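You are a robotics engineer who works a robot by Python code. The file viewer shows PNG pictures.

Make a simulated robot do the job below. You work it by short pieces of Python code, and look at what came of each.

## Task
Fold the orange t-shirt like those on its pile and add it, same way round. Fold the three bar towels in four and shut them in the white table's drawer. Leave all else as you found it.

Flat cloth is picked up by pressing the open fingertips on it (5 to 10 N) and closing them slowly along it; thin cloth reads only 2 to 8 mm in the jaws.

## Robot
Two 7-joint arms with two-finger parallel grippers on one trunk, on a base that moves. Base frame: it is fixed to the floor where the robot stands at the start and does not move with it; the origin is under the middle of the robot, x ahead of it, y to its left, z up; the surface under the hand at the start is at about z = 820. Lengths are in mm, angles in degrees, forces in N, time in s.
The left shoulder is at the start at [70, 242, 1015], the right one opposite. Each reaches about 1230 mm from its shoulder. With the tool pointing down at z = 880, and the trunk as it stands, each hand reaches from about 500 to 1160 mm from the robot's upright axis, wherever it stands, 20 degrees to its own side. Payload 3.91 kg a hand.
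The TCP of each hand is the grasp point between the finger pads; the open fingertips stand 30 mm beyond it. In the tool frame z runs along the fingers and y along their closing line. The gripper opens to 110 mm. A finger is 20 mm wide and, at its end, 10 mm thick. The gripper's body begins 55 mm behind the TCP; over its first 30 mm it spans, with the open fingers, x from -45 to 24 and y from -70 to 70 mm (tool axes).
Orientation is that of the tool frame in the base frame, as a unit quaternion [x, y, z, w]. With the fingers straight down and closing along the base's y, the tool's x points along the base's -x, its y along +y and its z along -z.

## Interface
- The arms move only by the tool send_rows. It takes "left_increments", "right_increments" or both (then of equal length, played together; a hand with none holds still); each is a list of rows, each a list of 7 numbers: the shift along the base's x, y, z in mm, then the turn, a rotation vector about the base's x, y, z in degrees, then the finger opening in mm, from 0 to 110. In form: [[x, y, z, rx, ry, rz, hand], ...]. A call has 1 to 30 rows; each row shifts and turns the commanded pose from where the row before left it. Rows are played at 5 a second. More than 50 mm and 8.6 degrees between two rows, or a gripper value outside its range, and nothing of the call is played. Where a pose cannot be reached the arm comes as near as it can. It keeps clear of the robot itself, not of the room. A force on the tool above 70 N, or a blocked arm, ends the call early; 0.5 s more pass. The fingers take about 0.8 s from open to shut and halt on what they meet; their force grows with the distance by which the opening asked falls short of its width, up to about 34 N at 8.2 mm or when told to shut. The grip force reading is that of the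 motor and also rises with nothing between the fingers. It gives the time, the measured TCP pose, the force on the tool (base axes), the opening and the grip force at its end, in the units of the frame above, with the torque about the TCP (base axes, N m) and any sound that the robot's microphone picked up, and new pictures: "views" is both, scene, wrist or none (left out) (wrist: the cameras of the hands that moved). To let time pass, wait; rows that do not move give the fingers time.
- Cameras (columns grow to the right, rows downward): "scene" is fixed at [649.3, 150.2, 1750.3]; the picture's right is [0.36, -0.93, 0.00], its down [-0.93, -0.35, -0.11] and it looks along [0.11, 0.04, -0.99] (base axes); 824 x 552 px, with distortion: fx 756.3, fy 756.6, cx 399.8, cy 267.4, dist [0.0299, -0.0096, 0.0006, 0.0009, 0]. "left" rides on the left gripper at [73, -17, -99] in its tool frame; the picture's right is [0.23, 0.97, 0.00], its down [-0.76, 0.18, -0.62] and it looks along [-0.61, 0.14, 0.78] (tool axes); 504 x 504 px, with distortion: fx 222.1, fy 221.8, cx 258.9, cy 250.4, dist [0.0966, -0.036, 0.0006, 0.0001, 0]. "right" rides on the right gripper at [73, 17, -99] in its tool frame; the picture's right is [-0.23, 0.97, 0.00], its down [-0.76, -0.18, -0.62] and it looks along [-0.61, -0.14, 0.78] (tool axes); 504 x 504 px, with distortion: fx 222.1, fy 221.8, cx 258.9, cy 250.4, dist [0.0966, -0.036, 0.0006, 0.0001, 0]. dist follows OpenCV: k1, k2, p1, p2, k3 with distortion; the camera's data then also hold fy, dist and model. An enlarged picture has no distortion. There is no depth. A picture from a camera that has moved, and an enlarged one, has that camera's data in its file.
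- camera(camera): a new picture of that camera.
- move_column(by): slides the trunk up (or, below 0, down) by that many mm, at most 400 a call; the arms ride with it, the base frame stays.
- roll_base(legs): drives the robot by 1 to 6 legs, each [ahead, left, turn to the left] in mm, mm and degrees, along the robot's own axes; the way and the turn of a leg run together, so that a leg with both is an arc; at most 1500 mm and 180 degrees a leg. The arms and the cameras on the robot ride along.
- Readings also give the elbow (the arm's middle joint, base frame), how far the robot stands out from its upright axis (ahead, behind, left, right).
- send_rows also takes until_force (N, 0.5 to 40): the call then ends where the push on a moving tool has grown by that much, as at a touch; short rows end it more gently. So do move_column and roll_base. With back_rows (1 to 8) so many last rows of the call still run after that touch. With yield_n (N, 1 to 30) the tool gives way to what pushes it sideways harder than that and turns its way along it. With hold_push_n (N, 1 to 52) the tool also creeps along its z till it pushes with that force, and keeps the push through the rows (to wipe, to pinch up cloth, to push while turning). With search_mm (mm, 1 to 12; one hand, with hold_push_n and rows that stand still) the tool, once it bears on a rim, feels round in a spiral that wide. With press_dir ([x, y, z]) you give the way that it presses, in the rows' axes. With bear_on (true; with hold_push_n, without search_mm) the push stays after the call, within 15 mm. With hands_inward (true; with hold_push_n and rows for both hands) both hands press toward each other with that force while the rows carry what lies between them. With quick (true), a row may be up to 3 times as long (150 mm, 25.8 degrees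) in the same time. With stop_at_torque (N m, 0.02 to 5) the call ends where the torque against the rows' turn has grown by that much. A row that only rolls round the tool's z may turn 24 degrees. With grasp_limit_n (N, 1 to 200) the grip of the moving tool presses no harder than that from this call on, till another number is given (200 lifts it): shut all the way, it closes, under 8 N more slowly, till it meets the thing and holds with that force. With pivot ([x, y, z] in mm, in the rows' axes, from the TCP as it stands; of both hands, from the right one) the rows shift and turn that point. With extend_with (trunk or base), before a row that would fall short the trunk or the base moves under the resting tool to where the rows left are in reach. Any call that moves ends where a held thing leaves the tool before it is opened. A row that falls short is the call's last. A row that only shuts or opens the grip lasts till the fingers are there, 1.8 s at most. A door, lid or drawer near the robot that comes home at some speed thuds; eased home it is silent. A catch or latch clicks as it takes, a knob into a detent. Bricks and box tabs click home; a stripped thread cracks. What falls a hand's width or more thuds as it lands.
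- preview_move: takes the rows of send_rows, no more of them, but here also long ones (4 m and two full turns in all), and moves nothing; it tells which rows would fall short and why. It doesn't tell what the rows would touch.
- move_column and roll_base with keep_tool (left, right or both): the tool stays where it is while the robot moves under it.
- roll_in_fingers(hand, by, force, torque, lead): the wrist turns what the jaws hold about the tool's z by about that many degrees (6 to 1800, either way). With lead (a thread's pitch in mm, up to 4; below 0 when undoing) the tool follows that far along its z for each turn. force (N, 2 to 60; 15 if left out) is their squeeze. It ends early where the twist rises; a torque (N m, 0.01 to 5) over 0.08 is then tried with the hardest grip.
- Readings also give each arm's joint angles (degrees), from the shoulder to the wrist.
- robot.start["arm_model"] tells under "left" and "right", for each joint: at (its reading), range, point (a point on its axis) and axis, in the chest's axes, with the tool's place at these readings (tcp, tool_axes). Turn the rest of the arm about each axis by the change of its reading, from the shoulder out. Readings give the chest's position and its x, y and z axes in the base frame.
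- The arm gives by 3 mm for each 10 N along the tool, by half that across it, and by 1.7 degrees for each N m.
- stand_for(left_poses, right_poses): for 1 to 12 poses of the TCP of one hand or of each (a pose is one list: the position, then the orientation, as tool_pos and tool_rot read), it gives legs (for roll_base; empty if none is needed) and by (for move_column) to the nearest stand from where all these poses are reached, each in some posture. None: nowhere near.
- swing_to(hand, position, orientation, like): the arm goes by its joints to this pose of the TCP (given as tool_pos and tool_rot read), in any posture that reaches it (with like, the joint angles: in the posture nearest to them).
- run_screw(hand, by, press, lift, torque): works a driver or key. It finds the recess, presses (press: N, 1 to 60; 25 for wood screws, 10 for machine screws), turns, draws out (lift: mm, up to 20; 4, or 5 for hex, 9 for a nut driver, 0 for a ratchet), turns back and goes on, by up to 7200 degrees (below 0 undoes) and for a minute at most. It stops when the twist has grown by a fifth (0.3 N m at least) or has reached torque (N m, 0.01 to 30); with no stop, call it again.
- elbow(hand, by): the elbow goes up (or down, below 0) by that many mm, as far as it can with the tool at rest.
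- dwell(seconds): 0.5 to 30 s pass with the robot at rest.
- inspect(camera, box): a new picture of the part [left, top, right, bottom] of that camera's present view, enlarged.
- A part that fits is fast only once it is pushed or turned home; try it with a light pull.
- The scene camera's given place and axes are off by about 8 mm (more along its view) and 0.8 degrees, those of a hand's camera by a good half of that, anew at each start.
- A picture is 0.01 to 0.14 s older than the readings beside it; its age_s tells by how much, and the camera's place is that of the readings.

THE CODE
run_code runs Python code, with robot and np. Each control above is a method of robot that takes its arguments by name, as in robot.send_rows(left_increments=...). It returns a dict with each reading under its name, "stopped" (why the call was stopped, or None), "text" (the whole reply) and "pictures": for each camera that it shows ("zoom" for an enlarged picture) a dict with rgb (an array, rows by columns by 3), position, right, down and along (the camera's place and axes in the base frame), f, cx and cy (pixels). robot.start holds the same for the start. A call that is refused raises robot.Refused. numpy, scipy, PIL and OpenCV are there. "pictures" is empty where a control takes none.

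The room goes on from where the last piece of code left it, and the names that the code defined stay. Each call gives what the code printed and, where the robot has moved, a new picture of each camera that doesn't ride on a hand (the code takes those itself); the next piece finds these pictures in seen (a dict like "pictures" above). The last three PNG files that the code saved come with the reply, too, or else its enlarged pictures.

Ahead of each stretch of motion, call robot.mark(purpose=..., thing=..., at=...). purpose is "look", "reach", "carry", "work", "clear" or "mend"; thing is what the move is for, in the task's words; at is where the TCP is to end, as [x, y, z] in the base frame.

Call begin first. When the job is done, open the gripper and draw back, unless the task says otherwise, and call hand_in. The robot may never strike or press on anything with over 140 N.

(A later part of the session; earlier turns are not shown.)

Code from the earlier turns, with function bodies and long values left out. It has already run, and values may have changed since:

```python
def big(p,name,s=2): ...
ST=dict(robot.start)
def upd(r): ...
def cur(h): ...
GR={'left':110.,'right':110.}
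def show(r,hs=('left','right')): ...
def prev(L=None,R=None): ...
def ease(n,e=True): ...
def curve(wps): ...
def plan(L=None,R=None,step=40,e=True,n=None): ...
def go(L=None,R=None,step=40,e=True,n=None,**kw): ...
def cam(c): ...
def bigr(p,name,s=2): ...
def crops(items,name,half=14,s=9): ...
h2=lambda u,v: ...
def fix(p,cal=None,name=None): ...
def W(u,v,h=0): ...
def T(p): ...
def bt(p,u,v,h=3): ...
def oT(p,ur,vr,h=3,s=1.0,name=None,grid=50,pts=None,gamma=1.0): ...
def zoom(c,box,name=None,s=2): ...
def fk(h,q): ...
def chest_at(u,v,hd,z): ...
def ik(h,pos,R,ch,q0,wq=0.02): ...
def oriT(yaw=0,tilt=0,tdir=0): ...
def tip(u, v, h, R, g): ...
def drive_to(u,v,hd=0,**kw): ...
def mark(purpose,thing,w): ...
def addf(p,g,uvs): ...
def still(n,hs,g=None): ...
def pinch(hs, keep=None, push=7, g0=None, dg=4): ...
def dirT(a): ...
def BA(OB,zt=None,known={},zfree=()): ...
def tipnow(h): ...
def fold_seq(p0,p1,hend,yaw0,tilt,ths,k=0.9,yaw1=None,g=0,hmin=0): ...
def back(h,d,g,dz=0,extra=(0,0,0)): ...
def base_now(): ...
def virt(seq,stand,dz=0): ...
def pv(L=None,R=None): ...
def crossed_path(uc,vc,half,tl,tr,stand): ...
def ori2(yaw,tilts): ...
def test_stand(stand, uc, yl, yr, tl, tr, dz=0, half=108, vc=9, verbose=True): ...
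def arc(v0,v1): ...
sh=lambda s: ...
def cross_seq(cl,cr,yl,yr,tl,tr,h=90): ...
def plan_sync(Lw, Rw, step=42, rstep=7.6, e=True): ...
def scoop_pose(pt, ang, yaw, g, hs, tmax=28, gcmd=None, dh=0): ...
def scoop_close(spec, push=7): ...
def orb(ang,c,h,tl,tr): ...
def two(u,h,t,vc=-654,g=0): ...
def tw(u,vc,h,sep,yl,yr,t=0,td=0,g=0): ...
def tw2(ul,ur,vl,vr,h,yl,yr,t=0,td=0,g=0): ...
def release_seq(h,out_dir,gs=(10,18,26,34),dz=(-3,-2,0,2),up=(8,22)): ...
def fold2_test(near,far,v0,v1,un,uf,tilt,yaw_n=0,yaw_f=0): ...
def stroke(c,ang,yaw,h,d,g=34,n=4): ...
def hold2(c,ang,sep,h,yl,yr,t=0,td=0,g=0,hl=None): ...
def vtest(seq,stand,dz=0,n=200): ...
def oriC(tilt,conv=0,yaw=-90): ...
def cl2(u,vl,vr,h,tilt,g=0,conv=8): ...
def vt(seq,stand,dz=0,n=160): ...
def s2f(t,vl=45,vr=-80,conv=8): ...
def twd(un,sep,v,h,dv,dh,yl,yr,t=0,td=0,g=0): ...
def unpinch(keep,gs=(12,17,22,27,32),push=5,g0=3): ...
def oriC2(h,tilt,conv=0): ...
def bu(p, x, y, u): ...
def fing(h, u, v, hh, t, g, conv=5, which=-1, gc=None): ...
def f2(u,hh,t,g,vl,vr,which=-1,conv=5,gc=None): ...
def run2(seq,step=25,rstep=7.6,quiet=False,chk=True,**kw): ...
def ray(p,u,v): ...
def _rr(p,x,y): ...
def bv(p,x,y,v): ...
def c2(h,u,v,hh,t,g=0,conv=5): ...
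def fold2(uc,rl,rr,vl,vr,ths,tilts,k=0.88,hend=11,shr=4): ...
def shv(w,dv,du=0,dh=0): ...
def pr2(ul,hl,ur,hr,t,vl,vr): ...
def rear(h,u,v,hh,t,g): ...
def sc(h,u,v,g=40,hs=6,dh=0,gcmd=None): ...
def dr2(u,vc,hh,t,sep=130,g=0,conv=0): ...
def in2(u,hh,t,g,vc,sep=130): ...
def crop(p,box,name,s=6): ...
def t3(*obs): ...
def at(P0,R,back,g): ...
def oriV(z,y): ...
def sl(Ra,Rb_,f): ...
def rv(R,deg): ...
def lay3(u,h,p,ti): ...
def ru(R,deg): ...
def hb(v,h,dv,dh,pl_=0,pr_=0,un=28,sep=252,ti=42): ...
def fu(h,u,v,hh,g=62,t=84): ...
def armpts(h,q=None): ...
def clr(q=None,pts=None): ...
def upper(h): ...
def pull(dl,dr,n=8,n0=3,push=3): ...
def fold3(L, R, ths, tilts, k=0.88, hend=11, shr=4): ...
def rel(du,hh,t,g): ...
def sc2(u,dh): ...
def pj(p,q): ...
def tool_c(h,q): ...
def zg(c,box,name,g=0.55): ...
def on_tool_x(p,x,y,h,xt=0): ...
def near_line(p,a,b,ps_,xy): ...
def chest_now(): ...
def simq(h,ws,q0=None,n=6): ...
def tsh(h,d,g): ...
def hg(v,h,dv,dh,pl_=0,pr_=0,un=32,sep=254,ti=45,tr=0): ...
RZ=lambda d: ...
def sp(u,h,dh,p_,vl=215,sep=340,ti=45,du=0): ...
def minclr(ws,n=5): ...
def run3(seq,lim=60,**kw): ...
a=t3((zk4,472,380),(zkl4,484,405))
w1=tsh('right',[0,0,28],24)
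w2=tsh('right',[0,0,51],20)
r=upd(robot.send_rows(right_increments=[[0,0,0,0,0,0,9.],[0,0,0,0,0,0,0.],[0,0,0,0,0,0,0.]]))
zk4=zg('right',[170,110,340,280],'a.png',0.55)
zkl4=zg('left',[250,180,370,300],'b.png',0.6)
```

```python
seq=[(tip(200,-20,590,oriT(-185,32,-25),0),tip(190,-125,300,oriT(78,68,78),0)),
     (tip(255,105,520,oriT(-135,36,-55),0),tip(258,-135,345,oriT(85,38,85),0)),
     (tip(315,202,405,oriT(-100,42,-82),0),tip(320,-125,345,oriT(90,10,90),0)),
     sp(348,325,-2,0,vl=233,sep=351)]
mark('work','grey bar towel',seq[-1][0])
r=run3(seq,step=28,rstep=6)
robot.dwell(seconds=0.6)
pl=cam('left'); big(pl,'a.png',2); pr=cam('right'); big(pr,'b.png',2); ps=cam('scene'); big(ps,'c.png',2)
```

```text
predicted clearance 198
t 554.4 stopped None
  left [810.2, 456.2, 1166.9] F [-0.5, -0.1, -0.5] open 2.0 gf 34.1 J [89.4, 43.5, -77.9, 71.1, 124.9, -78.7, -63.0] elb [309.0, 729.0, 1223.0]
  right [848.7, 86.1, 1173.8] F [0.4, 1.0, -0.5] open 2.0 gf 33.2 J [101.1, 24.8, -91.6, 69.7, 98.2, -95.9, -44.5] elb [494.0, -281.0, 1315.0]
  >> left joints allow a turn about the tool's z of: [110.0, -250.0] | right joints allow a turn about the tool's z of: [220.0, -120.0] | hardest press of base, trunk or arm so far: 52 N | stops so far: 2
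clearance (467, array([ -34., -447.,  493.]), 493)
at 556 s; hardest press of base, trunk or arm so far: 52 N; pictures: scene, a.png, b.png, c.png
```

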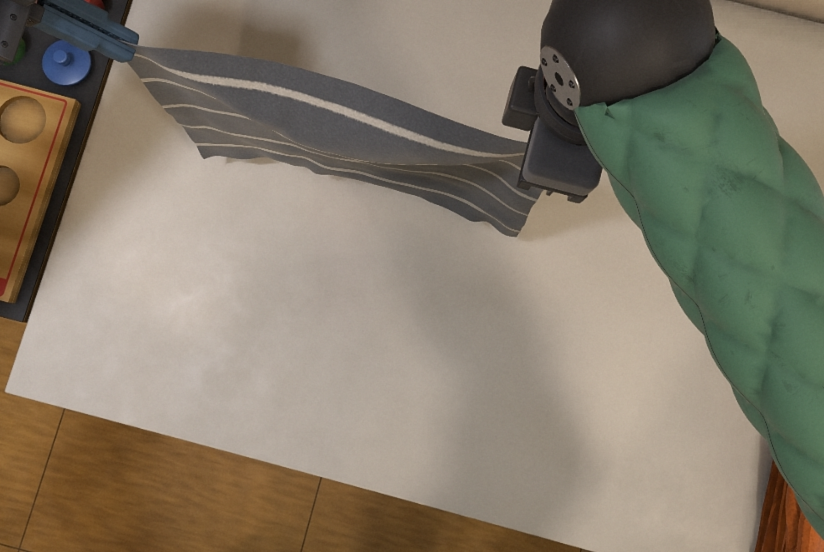

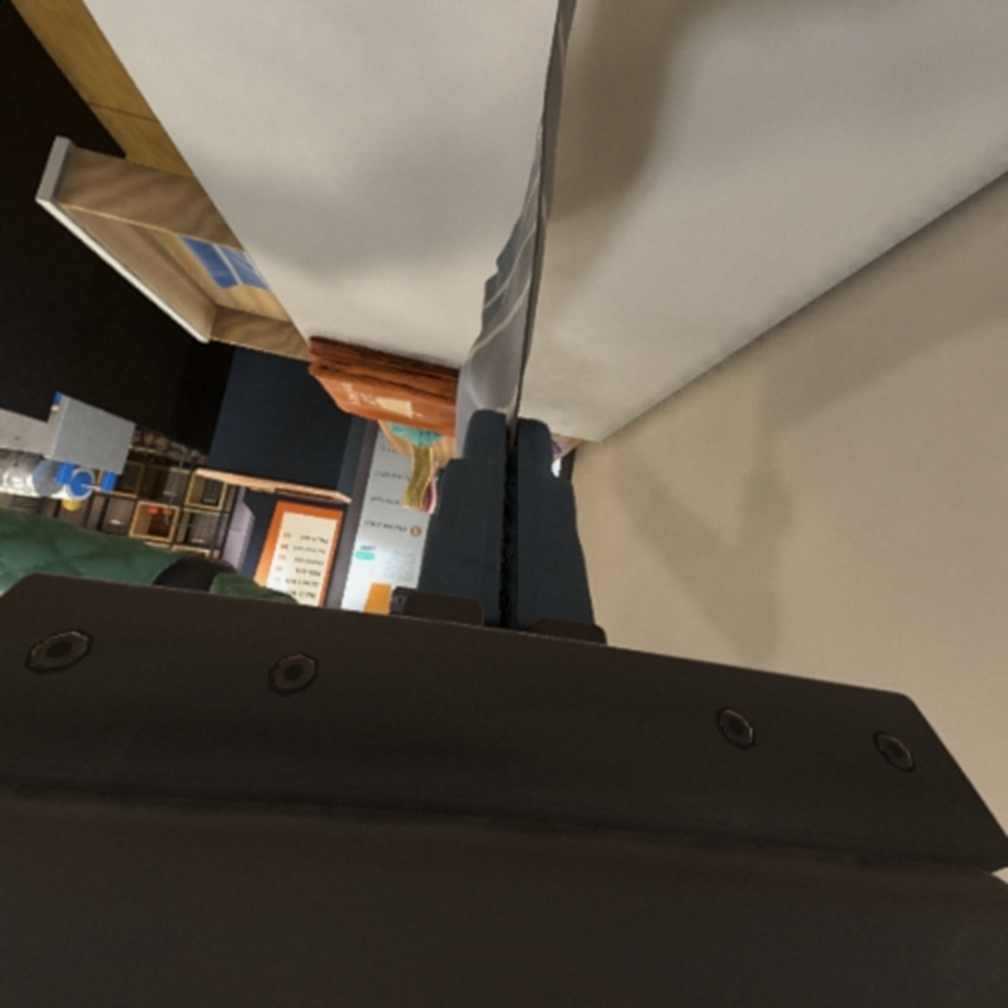

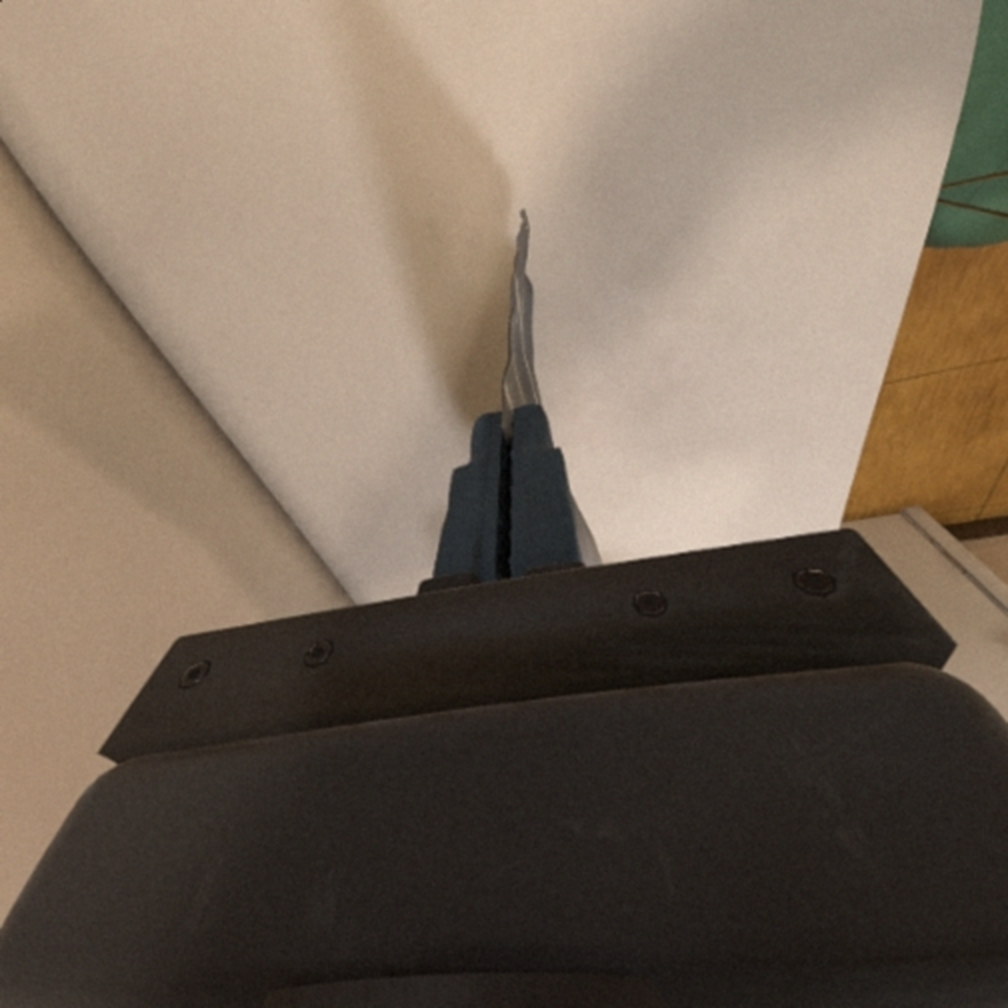

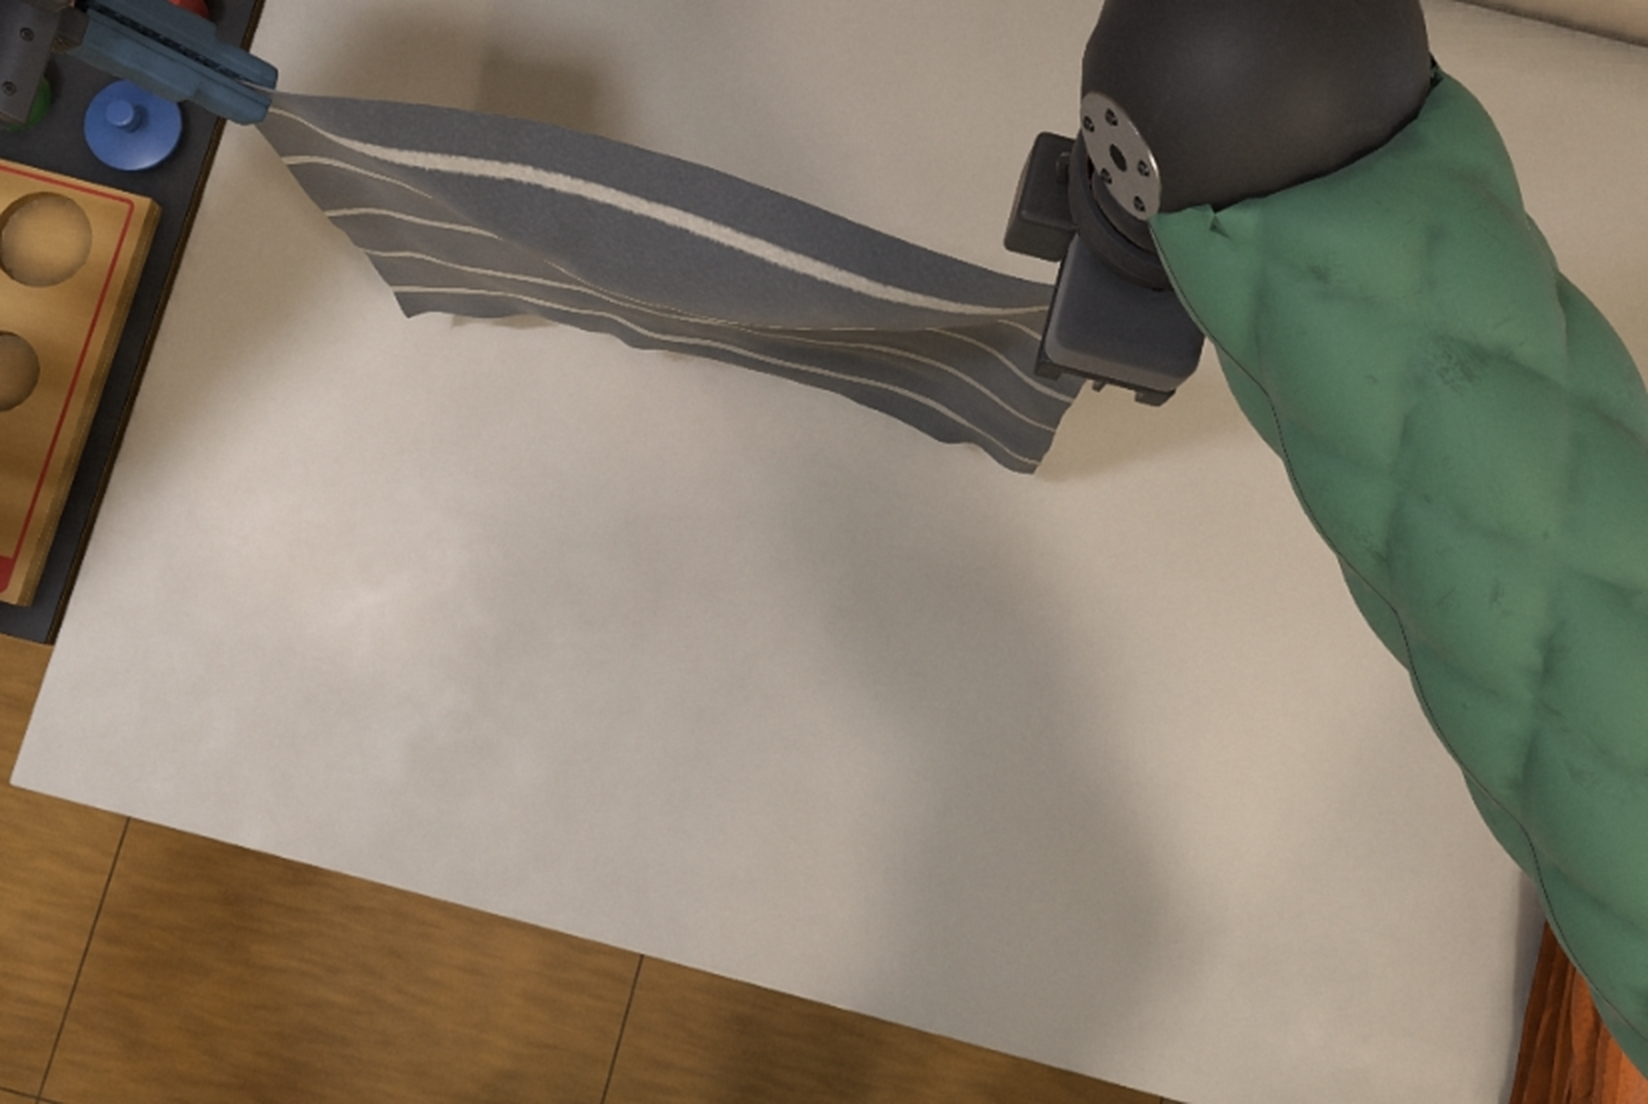

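```python
print(t3((ps,1033,473),(pr,523,210)),[np.round(bt(ps,*h2(408,317),h=hh)) for hh in (30,45)])
lay=[sp(313,289,-2,0,vl=235,sep=356),sp(255,270,-2,3,vl=236,sep=357),sp(200,246,-2,8,vl=236,sep=357),sp(155,208,-2,14,vl=236,sep=357)]
r=run3(lay,step=22)
ps=cam('scene'); oT(ps,(-60,420),(-250,350),3,2,'a.png')
```

```text
(array([ 331.9, -145.7,   60.7]), array([0.2, 0.2])) [array([334., 240.,  30.]), array([331., 236.,  45.])]
predicted clearance 407
t 558.7 stopped None
  left [611.0, 439.1, 1047.6] F [-0.4, 0.0, -0.5] open 2.0 gf 33.8 J [79.0, 65.1, -79.7, 109.0, 114.9, -53.7, -61.8] elb [136.0, 841.0, 1173.0]
  right [648.1, 63.5, 1054.1] F [0.6, 0.6, -0.3] open 2.0 gf 33.5 J [97.9, 40.9, -96.4, 112.1, 81.2, -82.1, -17.9] elb [440.0, -420.0, 1272.0]
  >> left joints allow a turn about the tool's z of: [110.0, -260.0] | right joints allow a turn about the tool's z of: [190.0, -150.0] | hardest press of base, trunk or arm so far: 52 N | stops so far: 2
clearance (412, array([  23., -324.,  437.]), 451)
at 559 s; hardest press of base, trunk or arm so far: 52 N; pictures: scene, a.png
```

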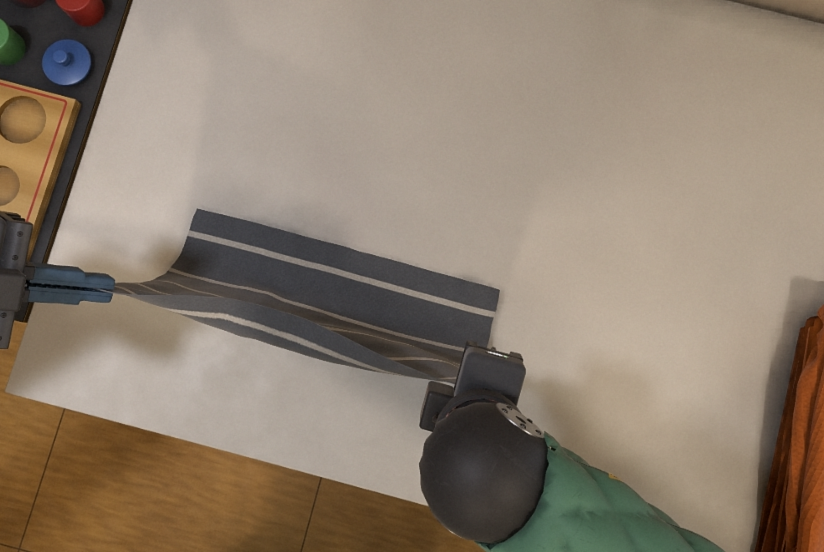

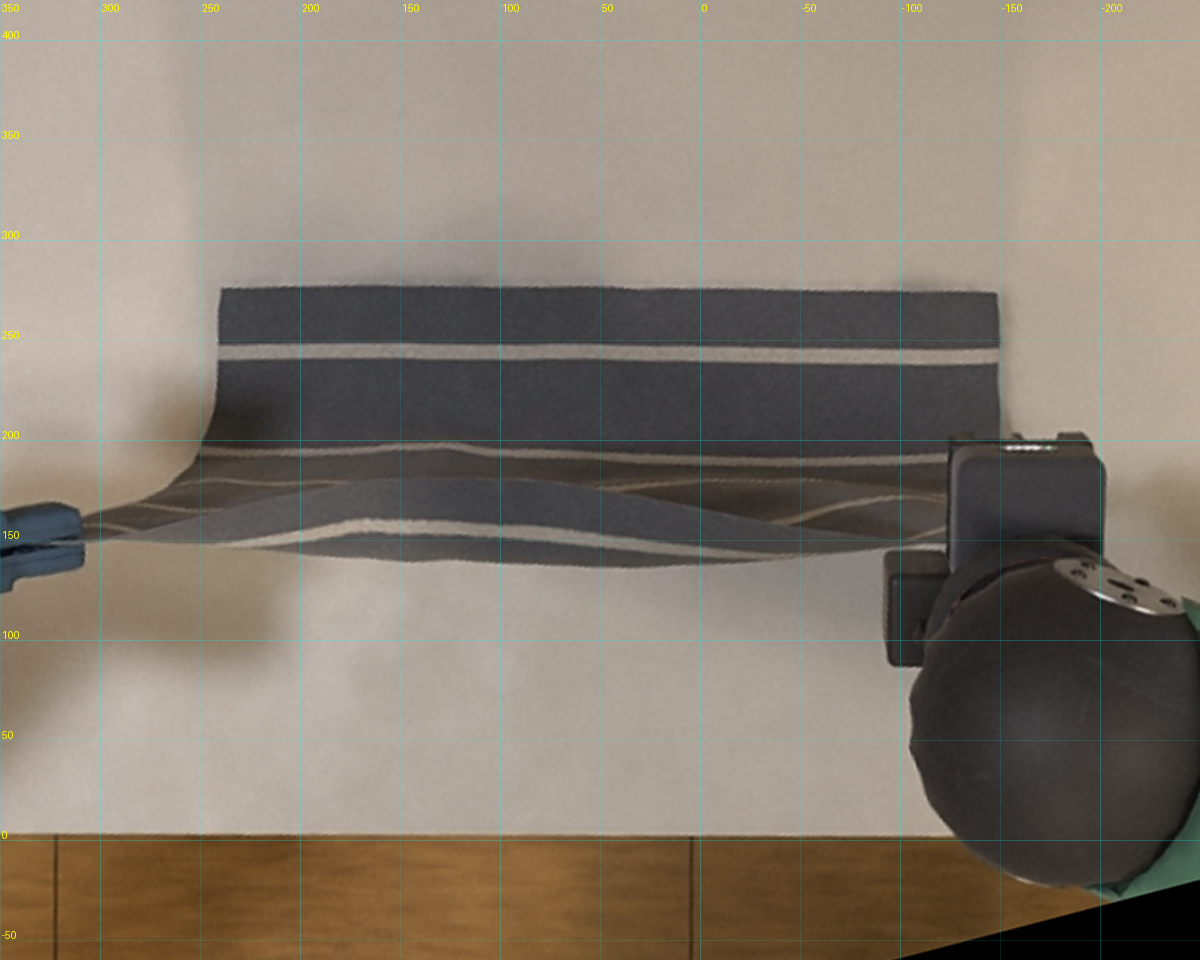

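```python
lay=[sp(98,152,-1,26,vl=231,sep=357),sp(42,84,0,42,vl=226,sep=357),sp(8,30,0,55,vl=224,sep=357,du=2)]
r=run3(lay,step=22)
ps=cam('scene'); oT(ps,(-60,340),(-250,350),3,2,'a.png')
pl=cam('left'); big(pl,'b.png',2); pr=cam('right'); big(pr,'c.png',2)
```

```text
predicted clearance 178
t 562.5 stopped None
  left [456.0, 410.8, 863.8] F [-0.3, -0.1, -0.3] open 2.0 gf 33.9 J [40.5, 76.1, -72.1, 128.9, 32.3, -8.9, -33.6] elb [-10.0, 868.0, 1101.0]
  right [488.5, 33.7, 867.7] F [0.3, 0.5, -0.3] open 2.0 gf 34.1 J [79.1, 45.1, -114.2, 137.3, 5.8, -87.8, 16.8] elb [410.0, -457.0, 1126.0]
  >> left joints allow a turn about the tool's z of: [240.0, -290.0] | right joints allow a turn about the tool's z of: [250.0, -220.0] | hardest press of base, trunk or arm so far: 52 N | stops so far: 2
clearance (182, array([-155., -287.,  201.]), 306)
at 563 s; hardest press of base, trunk or arm so far: 52 N; pictures: scene, a.png, b.png, c.png
```

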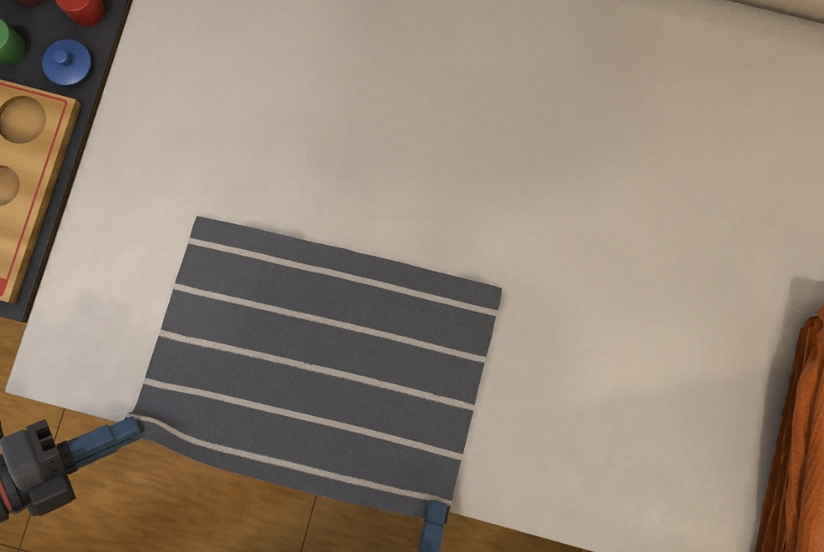

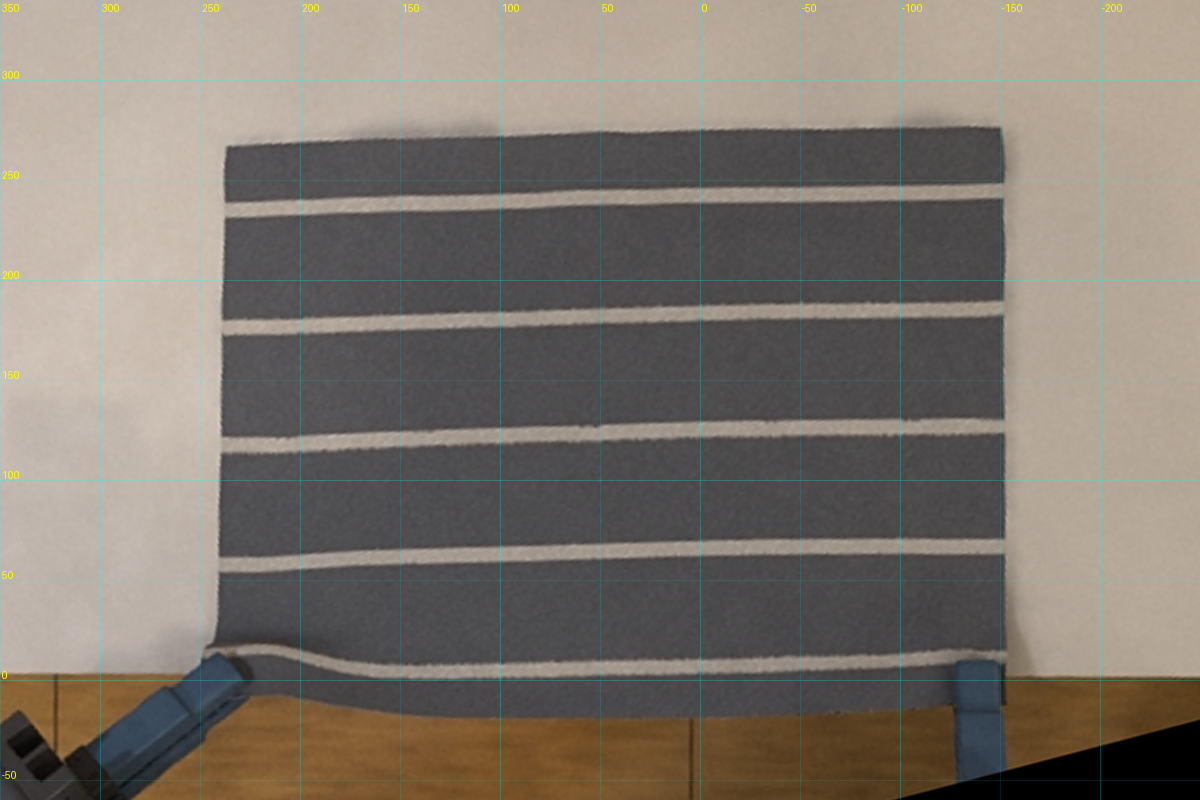

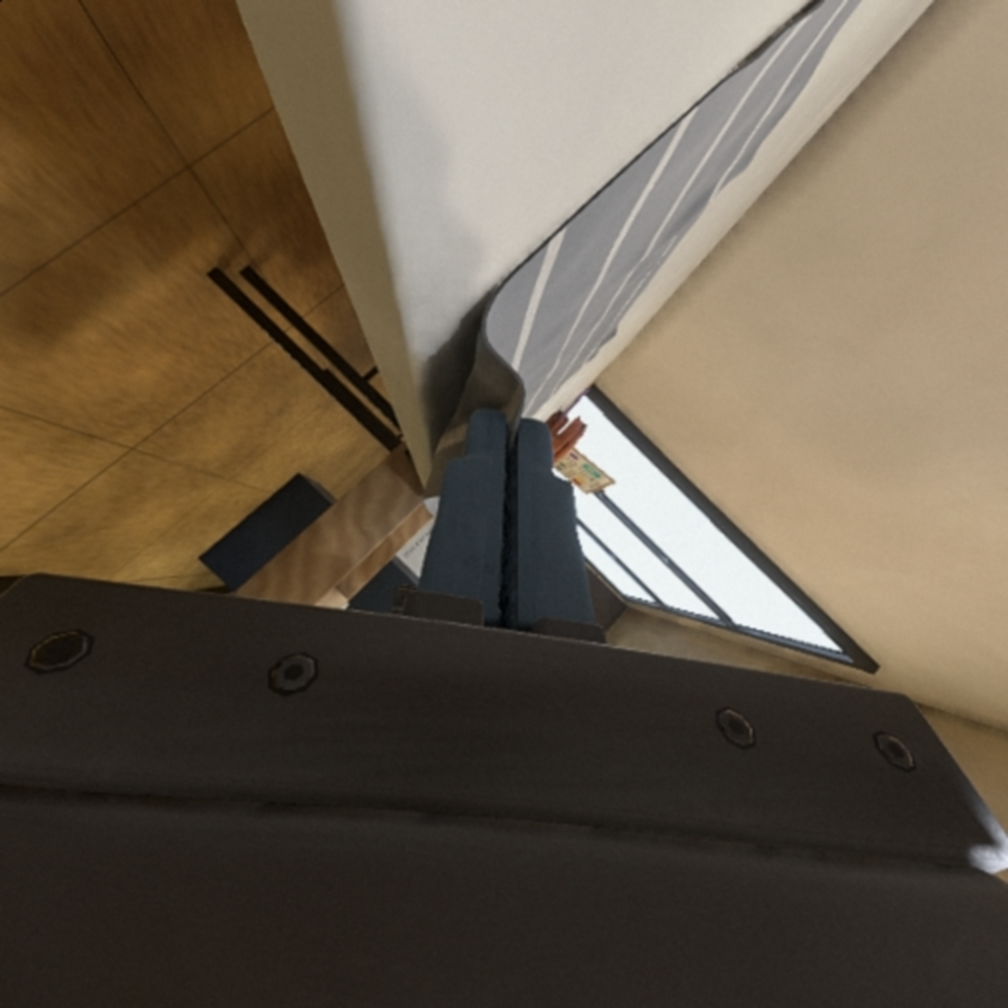

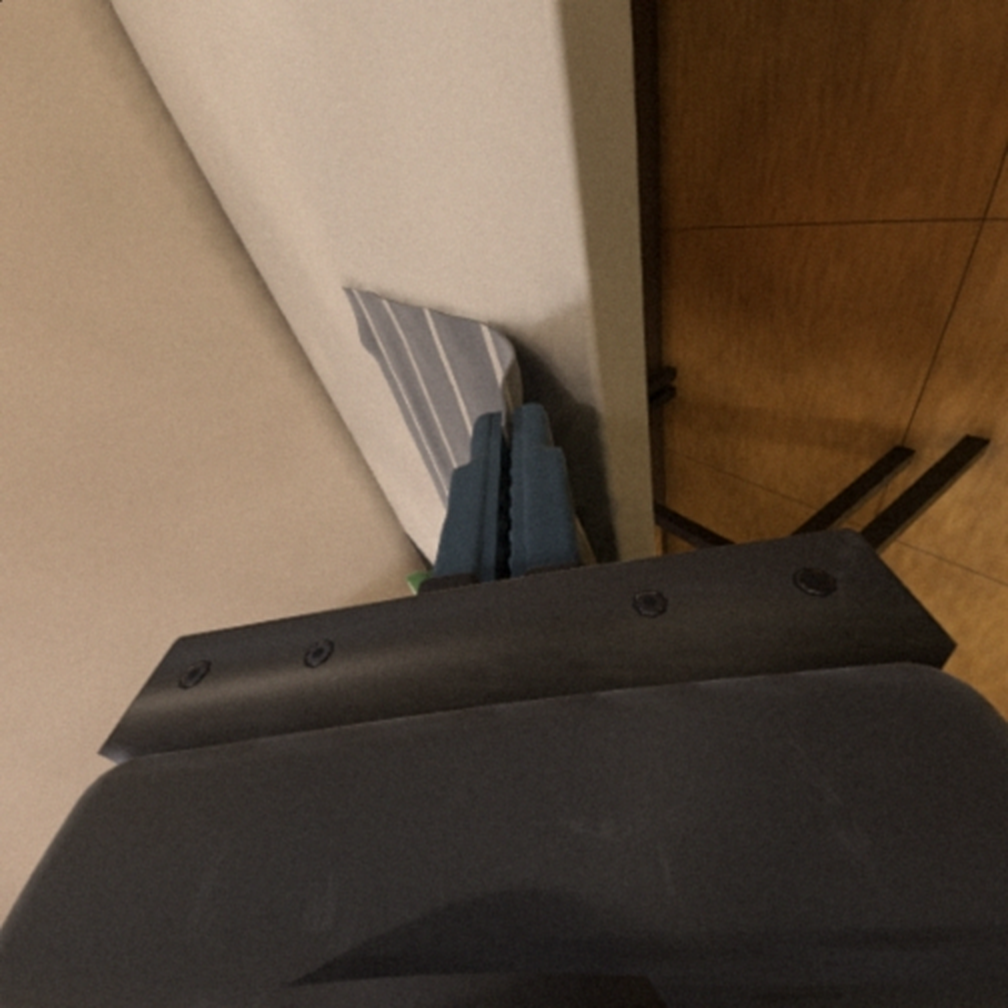

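```python
Lc=cur('left')[1]; Rr=rv(oriT(90),62)
def nl(u,v,h,p_,ti=42): return tip(u,v,h,ru(oriT(-180,ti,0),p_),0)
Lk=tip(-2,223,24,sl(Lc,nl(0,0,0,-62)[1],0.5),0); Lk2=nl(-4,222,24,-62)
s1=[(Lk,tip(3,-133,12,Rr,0))]
mark('work','grey bar towel',s1[-1][1]); r=run3(s1,step=10,quiet=True); print(r['stopped'])
s2=[(Lk,tip(1,-133,14,Rr,13)),(Lk,tip(-14,-133,12,Rr,15)),(Lk2,tip(-28,-133,14,Rr,18)),(Lk2,tip(-28,-128,55,rv(oriT(92),52),24)),
    (Lk2,tip(90,-10,105,oriT(130,24,0),30)),(Lk2,tip(215,160,75,oriT(172,4,0),33)),(Lk2,tip(251,206,32,oriT(181.5),33))]
simq('left',[Lk2]); simq('right',[x[1] for x in s2])
mark('reach','grey bar towel (far corner)',tip(251,206,3,oriT(181.5),33))
r=run3(s2,step=32)
ps=cam('scene'); oT(ps,(-60,340),(-250,350),3,2,'a.png')
pl=cam('left'); big(pl,'b.png',2); pr=cam('right'); oT(pr,(170,320),(130,280),1.5,6,'c.png',grid=10)
```

```text
predicted clearance 145
clearance (147, array([-170., -284.,  163.]), 279)
None
   [ 25.  74. -60. 130.  -3. -12. -47.] err 0.0 elb [-447.  743.  246.] wr [-151.  366.  101.] 
   [  75.   44. -117.  136.   -5.  -91.   19.] err 0.0 elb [-142. -604.  278.] wr [-193. -133.  117.] 146
   [  75.   44. -117.  137.   -6.  -92.   19.] err 0.0 elb [-144. -604.  273.] wr [-208. -133.  115.] 143
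   [  74.   44. -118.  138.   -7.  -94.   19.] err 0.0 elb [-145. -603.  269.] wr [-222. -133.  117.] 143
   [  80.   45. -112.  141.   11.  -91.   14.] err 0.0 elb [-139. -610.  311.] wr [-201. -128.  190.] 205
   [  95.   30. -106.  118.   63.  -76.  -36.] err 0.0 elb [ -53. -492.  429.] wr [  1. -10. 306.] 351
   [  90.    8. -102.   78.   89.  -77. -101.] err 0.0 elb [   2. -290.  391.] wr [200. 160. 294.] 367
   [  86.   -0. -101.   63.   91.  -78. -118.] err 0.0 elb [  -0. -215.  352.] wr [251. 206. 252.] 348
predicted clearance 143
t 569.7 stopped None
  left [439.8, 406.1, 854.1] F [-0.3, -0.3, -0.3] open 2.0 gf 34.0 J [24.6, 74.7, -59.1, 131.5, -3.7, -13.1, -46.4] elb [-35.0, 862.0, 1069.0]
  right [718.7, 398.5, 881.7] F [0.3, 0.7, -0.3] open 32.0 gf 0.1 J [87.6, 0.8, -102.8, 65.5, 93.0, -76.9, -116.5] elb [514.0, -55.0, 1188.0]
  >> left joints allow a turn about the tool's z of: [190.0, -330.0] | right joints allow a turn about the tool's z of: [290.0, -50.0] | hardest press of base, trunk or arm so far: 52 N | stops so far: 2
clearance (361, array([   4., -222.,  368.]), 368)
at 570 s; hardest press of base, trunk or arm so far: 52 N; pictures: scene, a.png, b.png, c.png
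```

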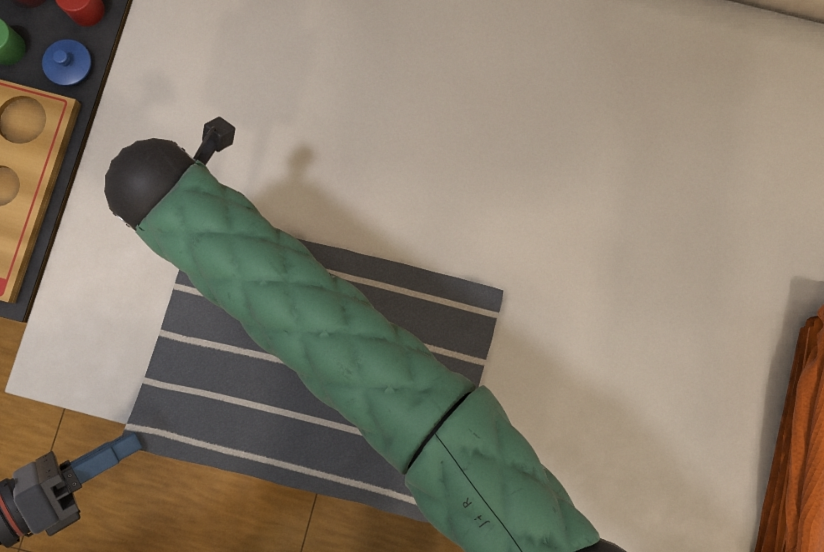

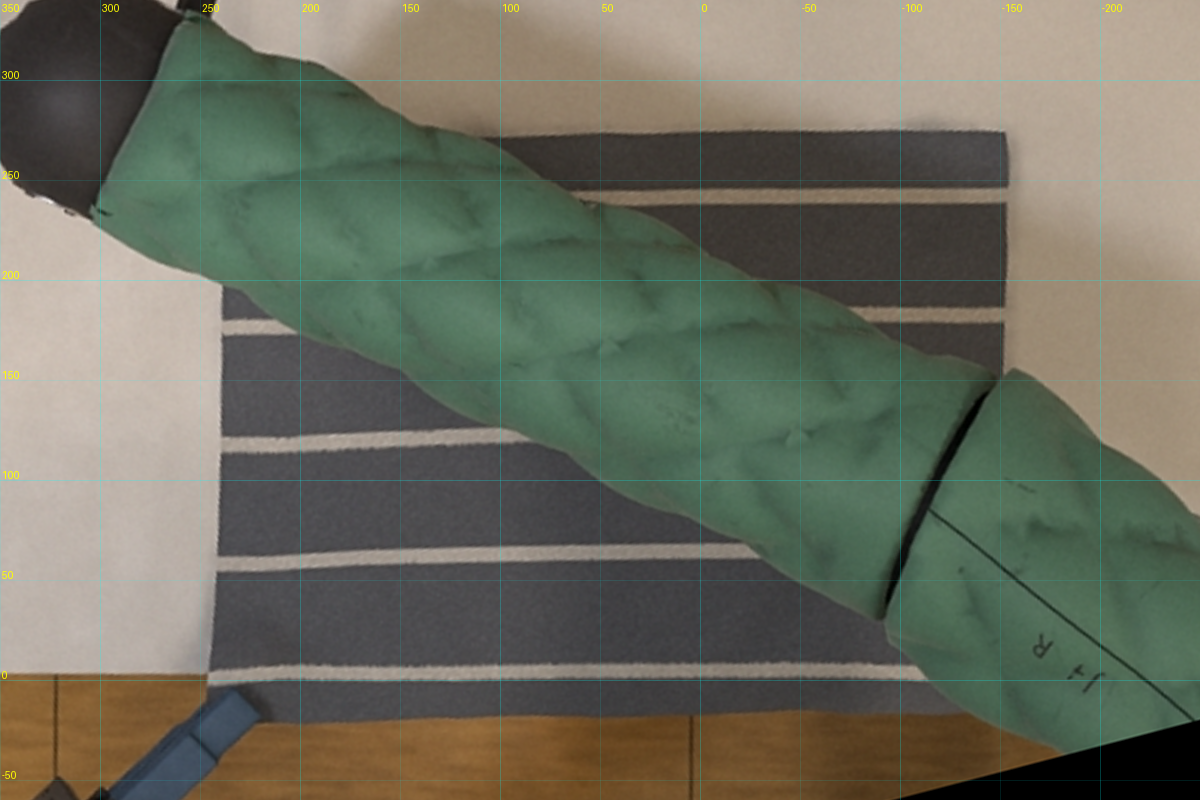

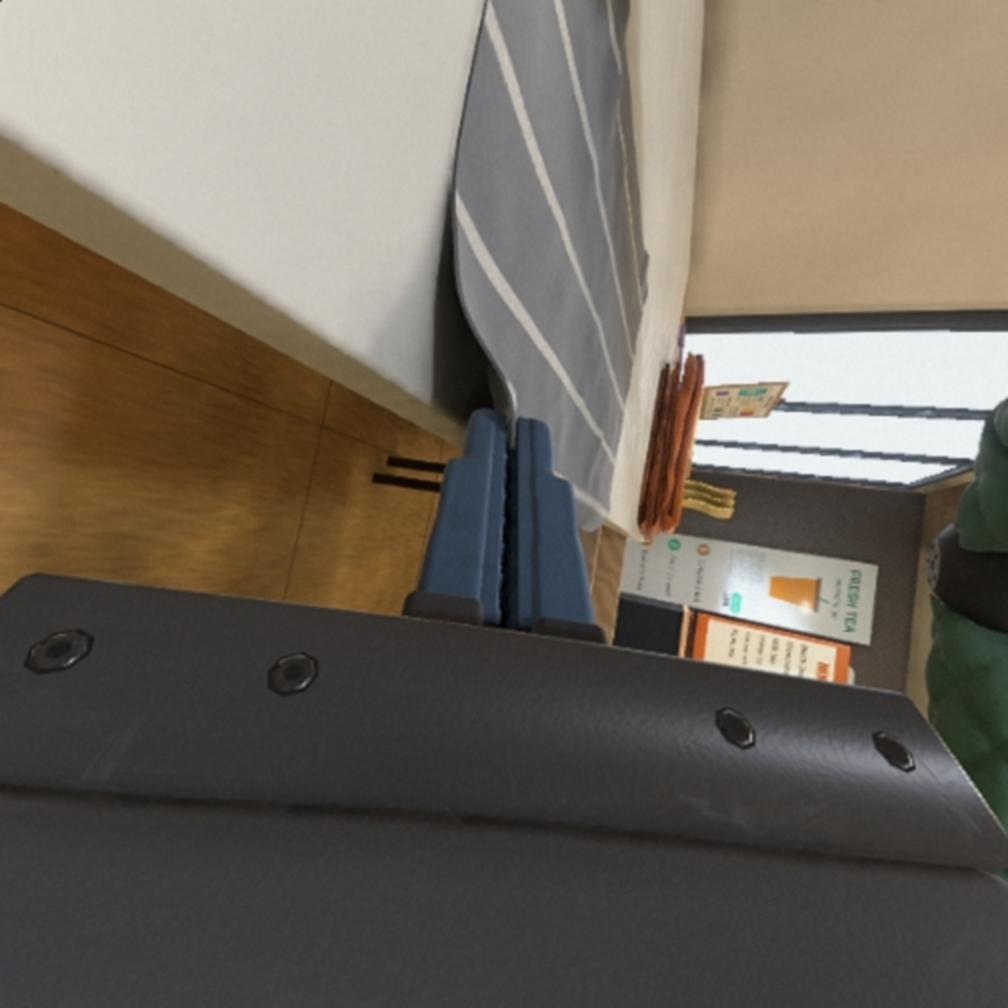

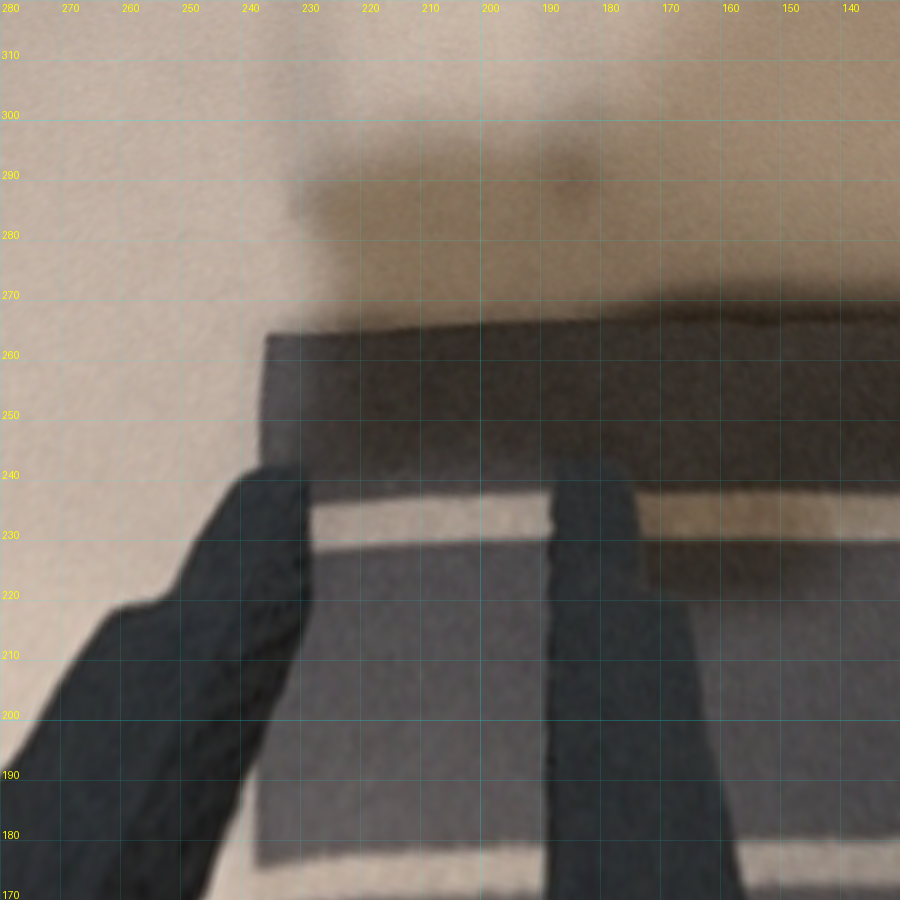

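```python
r=run2([(cur('left'),tip(249.5,205,4,oriT(181.5),33))],step=12,quiet=True)
r=upd(robot.send_rows(**still(4,['right']),hold_push_n=7)); print(ST['right_force'],tipnow('right'))
r=pinch(['right'],keep={'right':dirT(-90)}); print(tipnow('right'))
zk=zg('right',[180,120,340,280],'a.png',0.6); zl=zg('left',[260,220,340,300],'b.png',0.8)
```

```text
[0.8, 1.2, 8.1] [249.8 205.    1.6]
t 574.1 stopped None
  right [718.2, 383.8, 851.6] F [-1.7, 0.8, 7.1] open 8.2 gf 19.4 J [86.0, 1.9, -103.8, 66.2, 91.9, -75.1, -116.9] elb [514.0, -66.0, 1172.0]
  >> right joints allow a turn about the tool's z of: [290.0, -50.0] | hardest press of base, trunk or arm so far: 52 N | stops so far: 2
[249.5 191.5   1.6]
at 574 s; hardest press of base, trunk or arm so far: 52 N; pictures: scene, a.png, b.png
```

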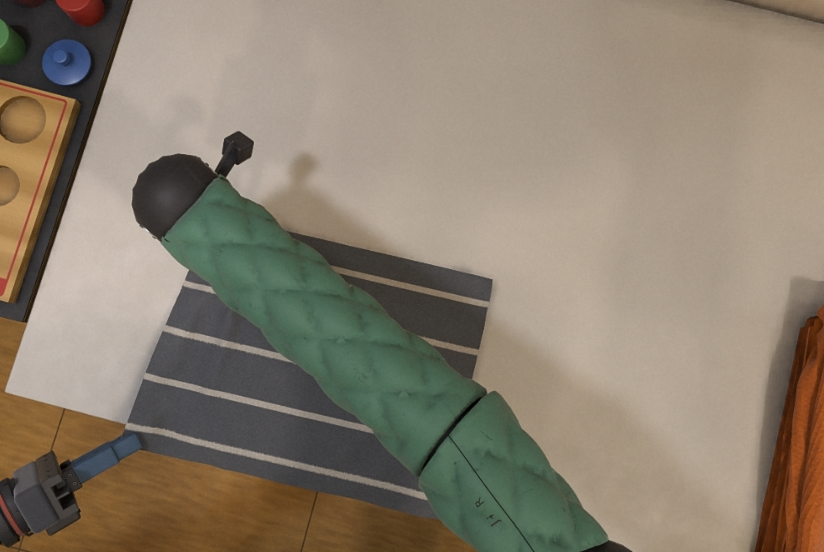

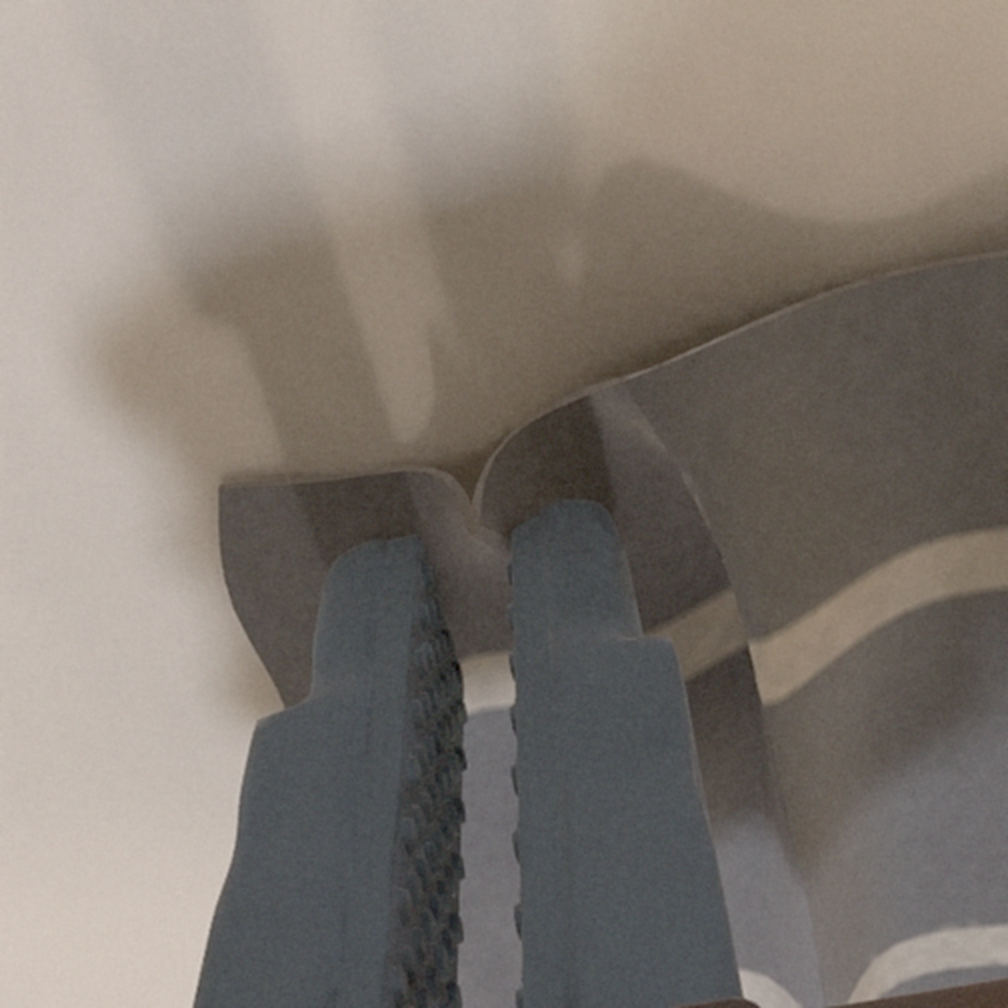

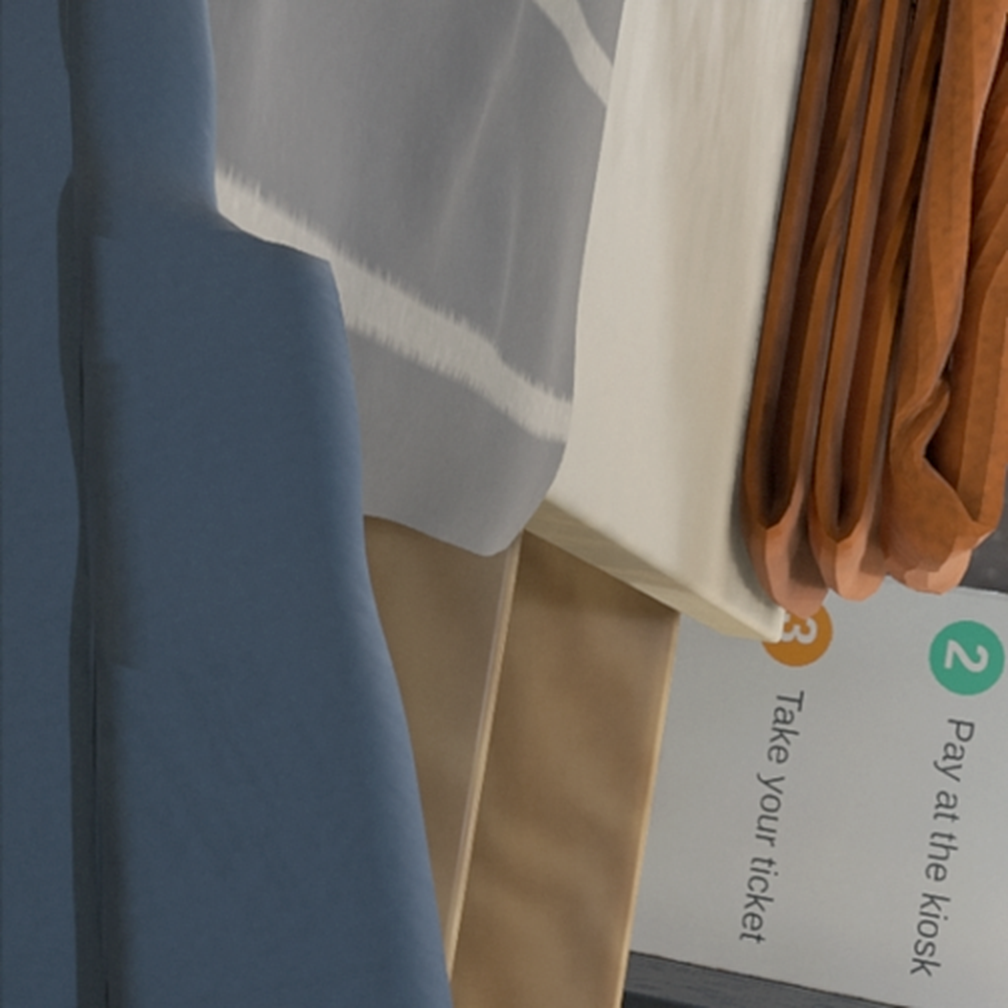

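```python
r=upd(robot.dwell(seconds=0.5)); show(r,['right'])
pr=cam('right'); big(pr,'a.png',2); zk=zg('right',[215,165,295,245],'b.png',0.6)
ps=cam('scene'); oT(ps,(-60,340),(-250,350),3,2,'c.png')
```

```text
t 574.6 stopped None
  right [718.1, 383.7, 851.6] F [-1.4, 1.8, 6.2] open 8.2 gf 18.7 J [86.0, 1.8, -103.8, 66.1, 92.0, -75.2, -117.0] elb [514.0, -66.0, 1172.0]
  >> hardest press of base, trunk or arm so far: 52 N | stops so far: 2
at 575 s; hardest press of base, trunk or arm so far: 52 N; pictures: scene, a.png, b.png, c.png
```

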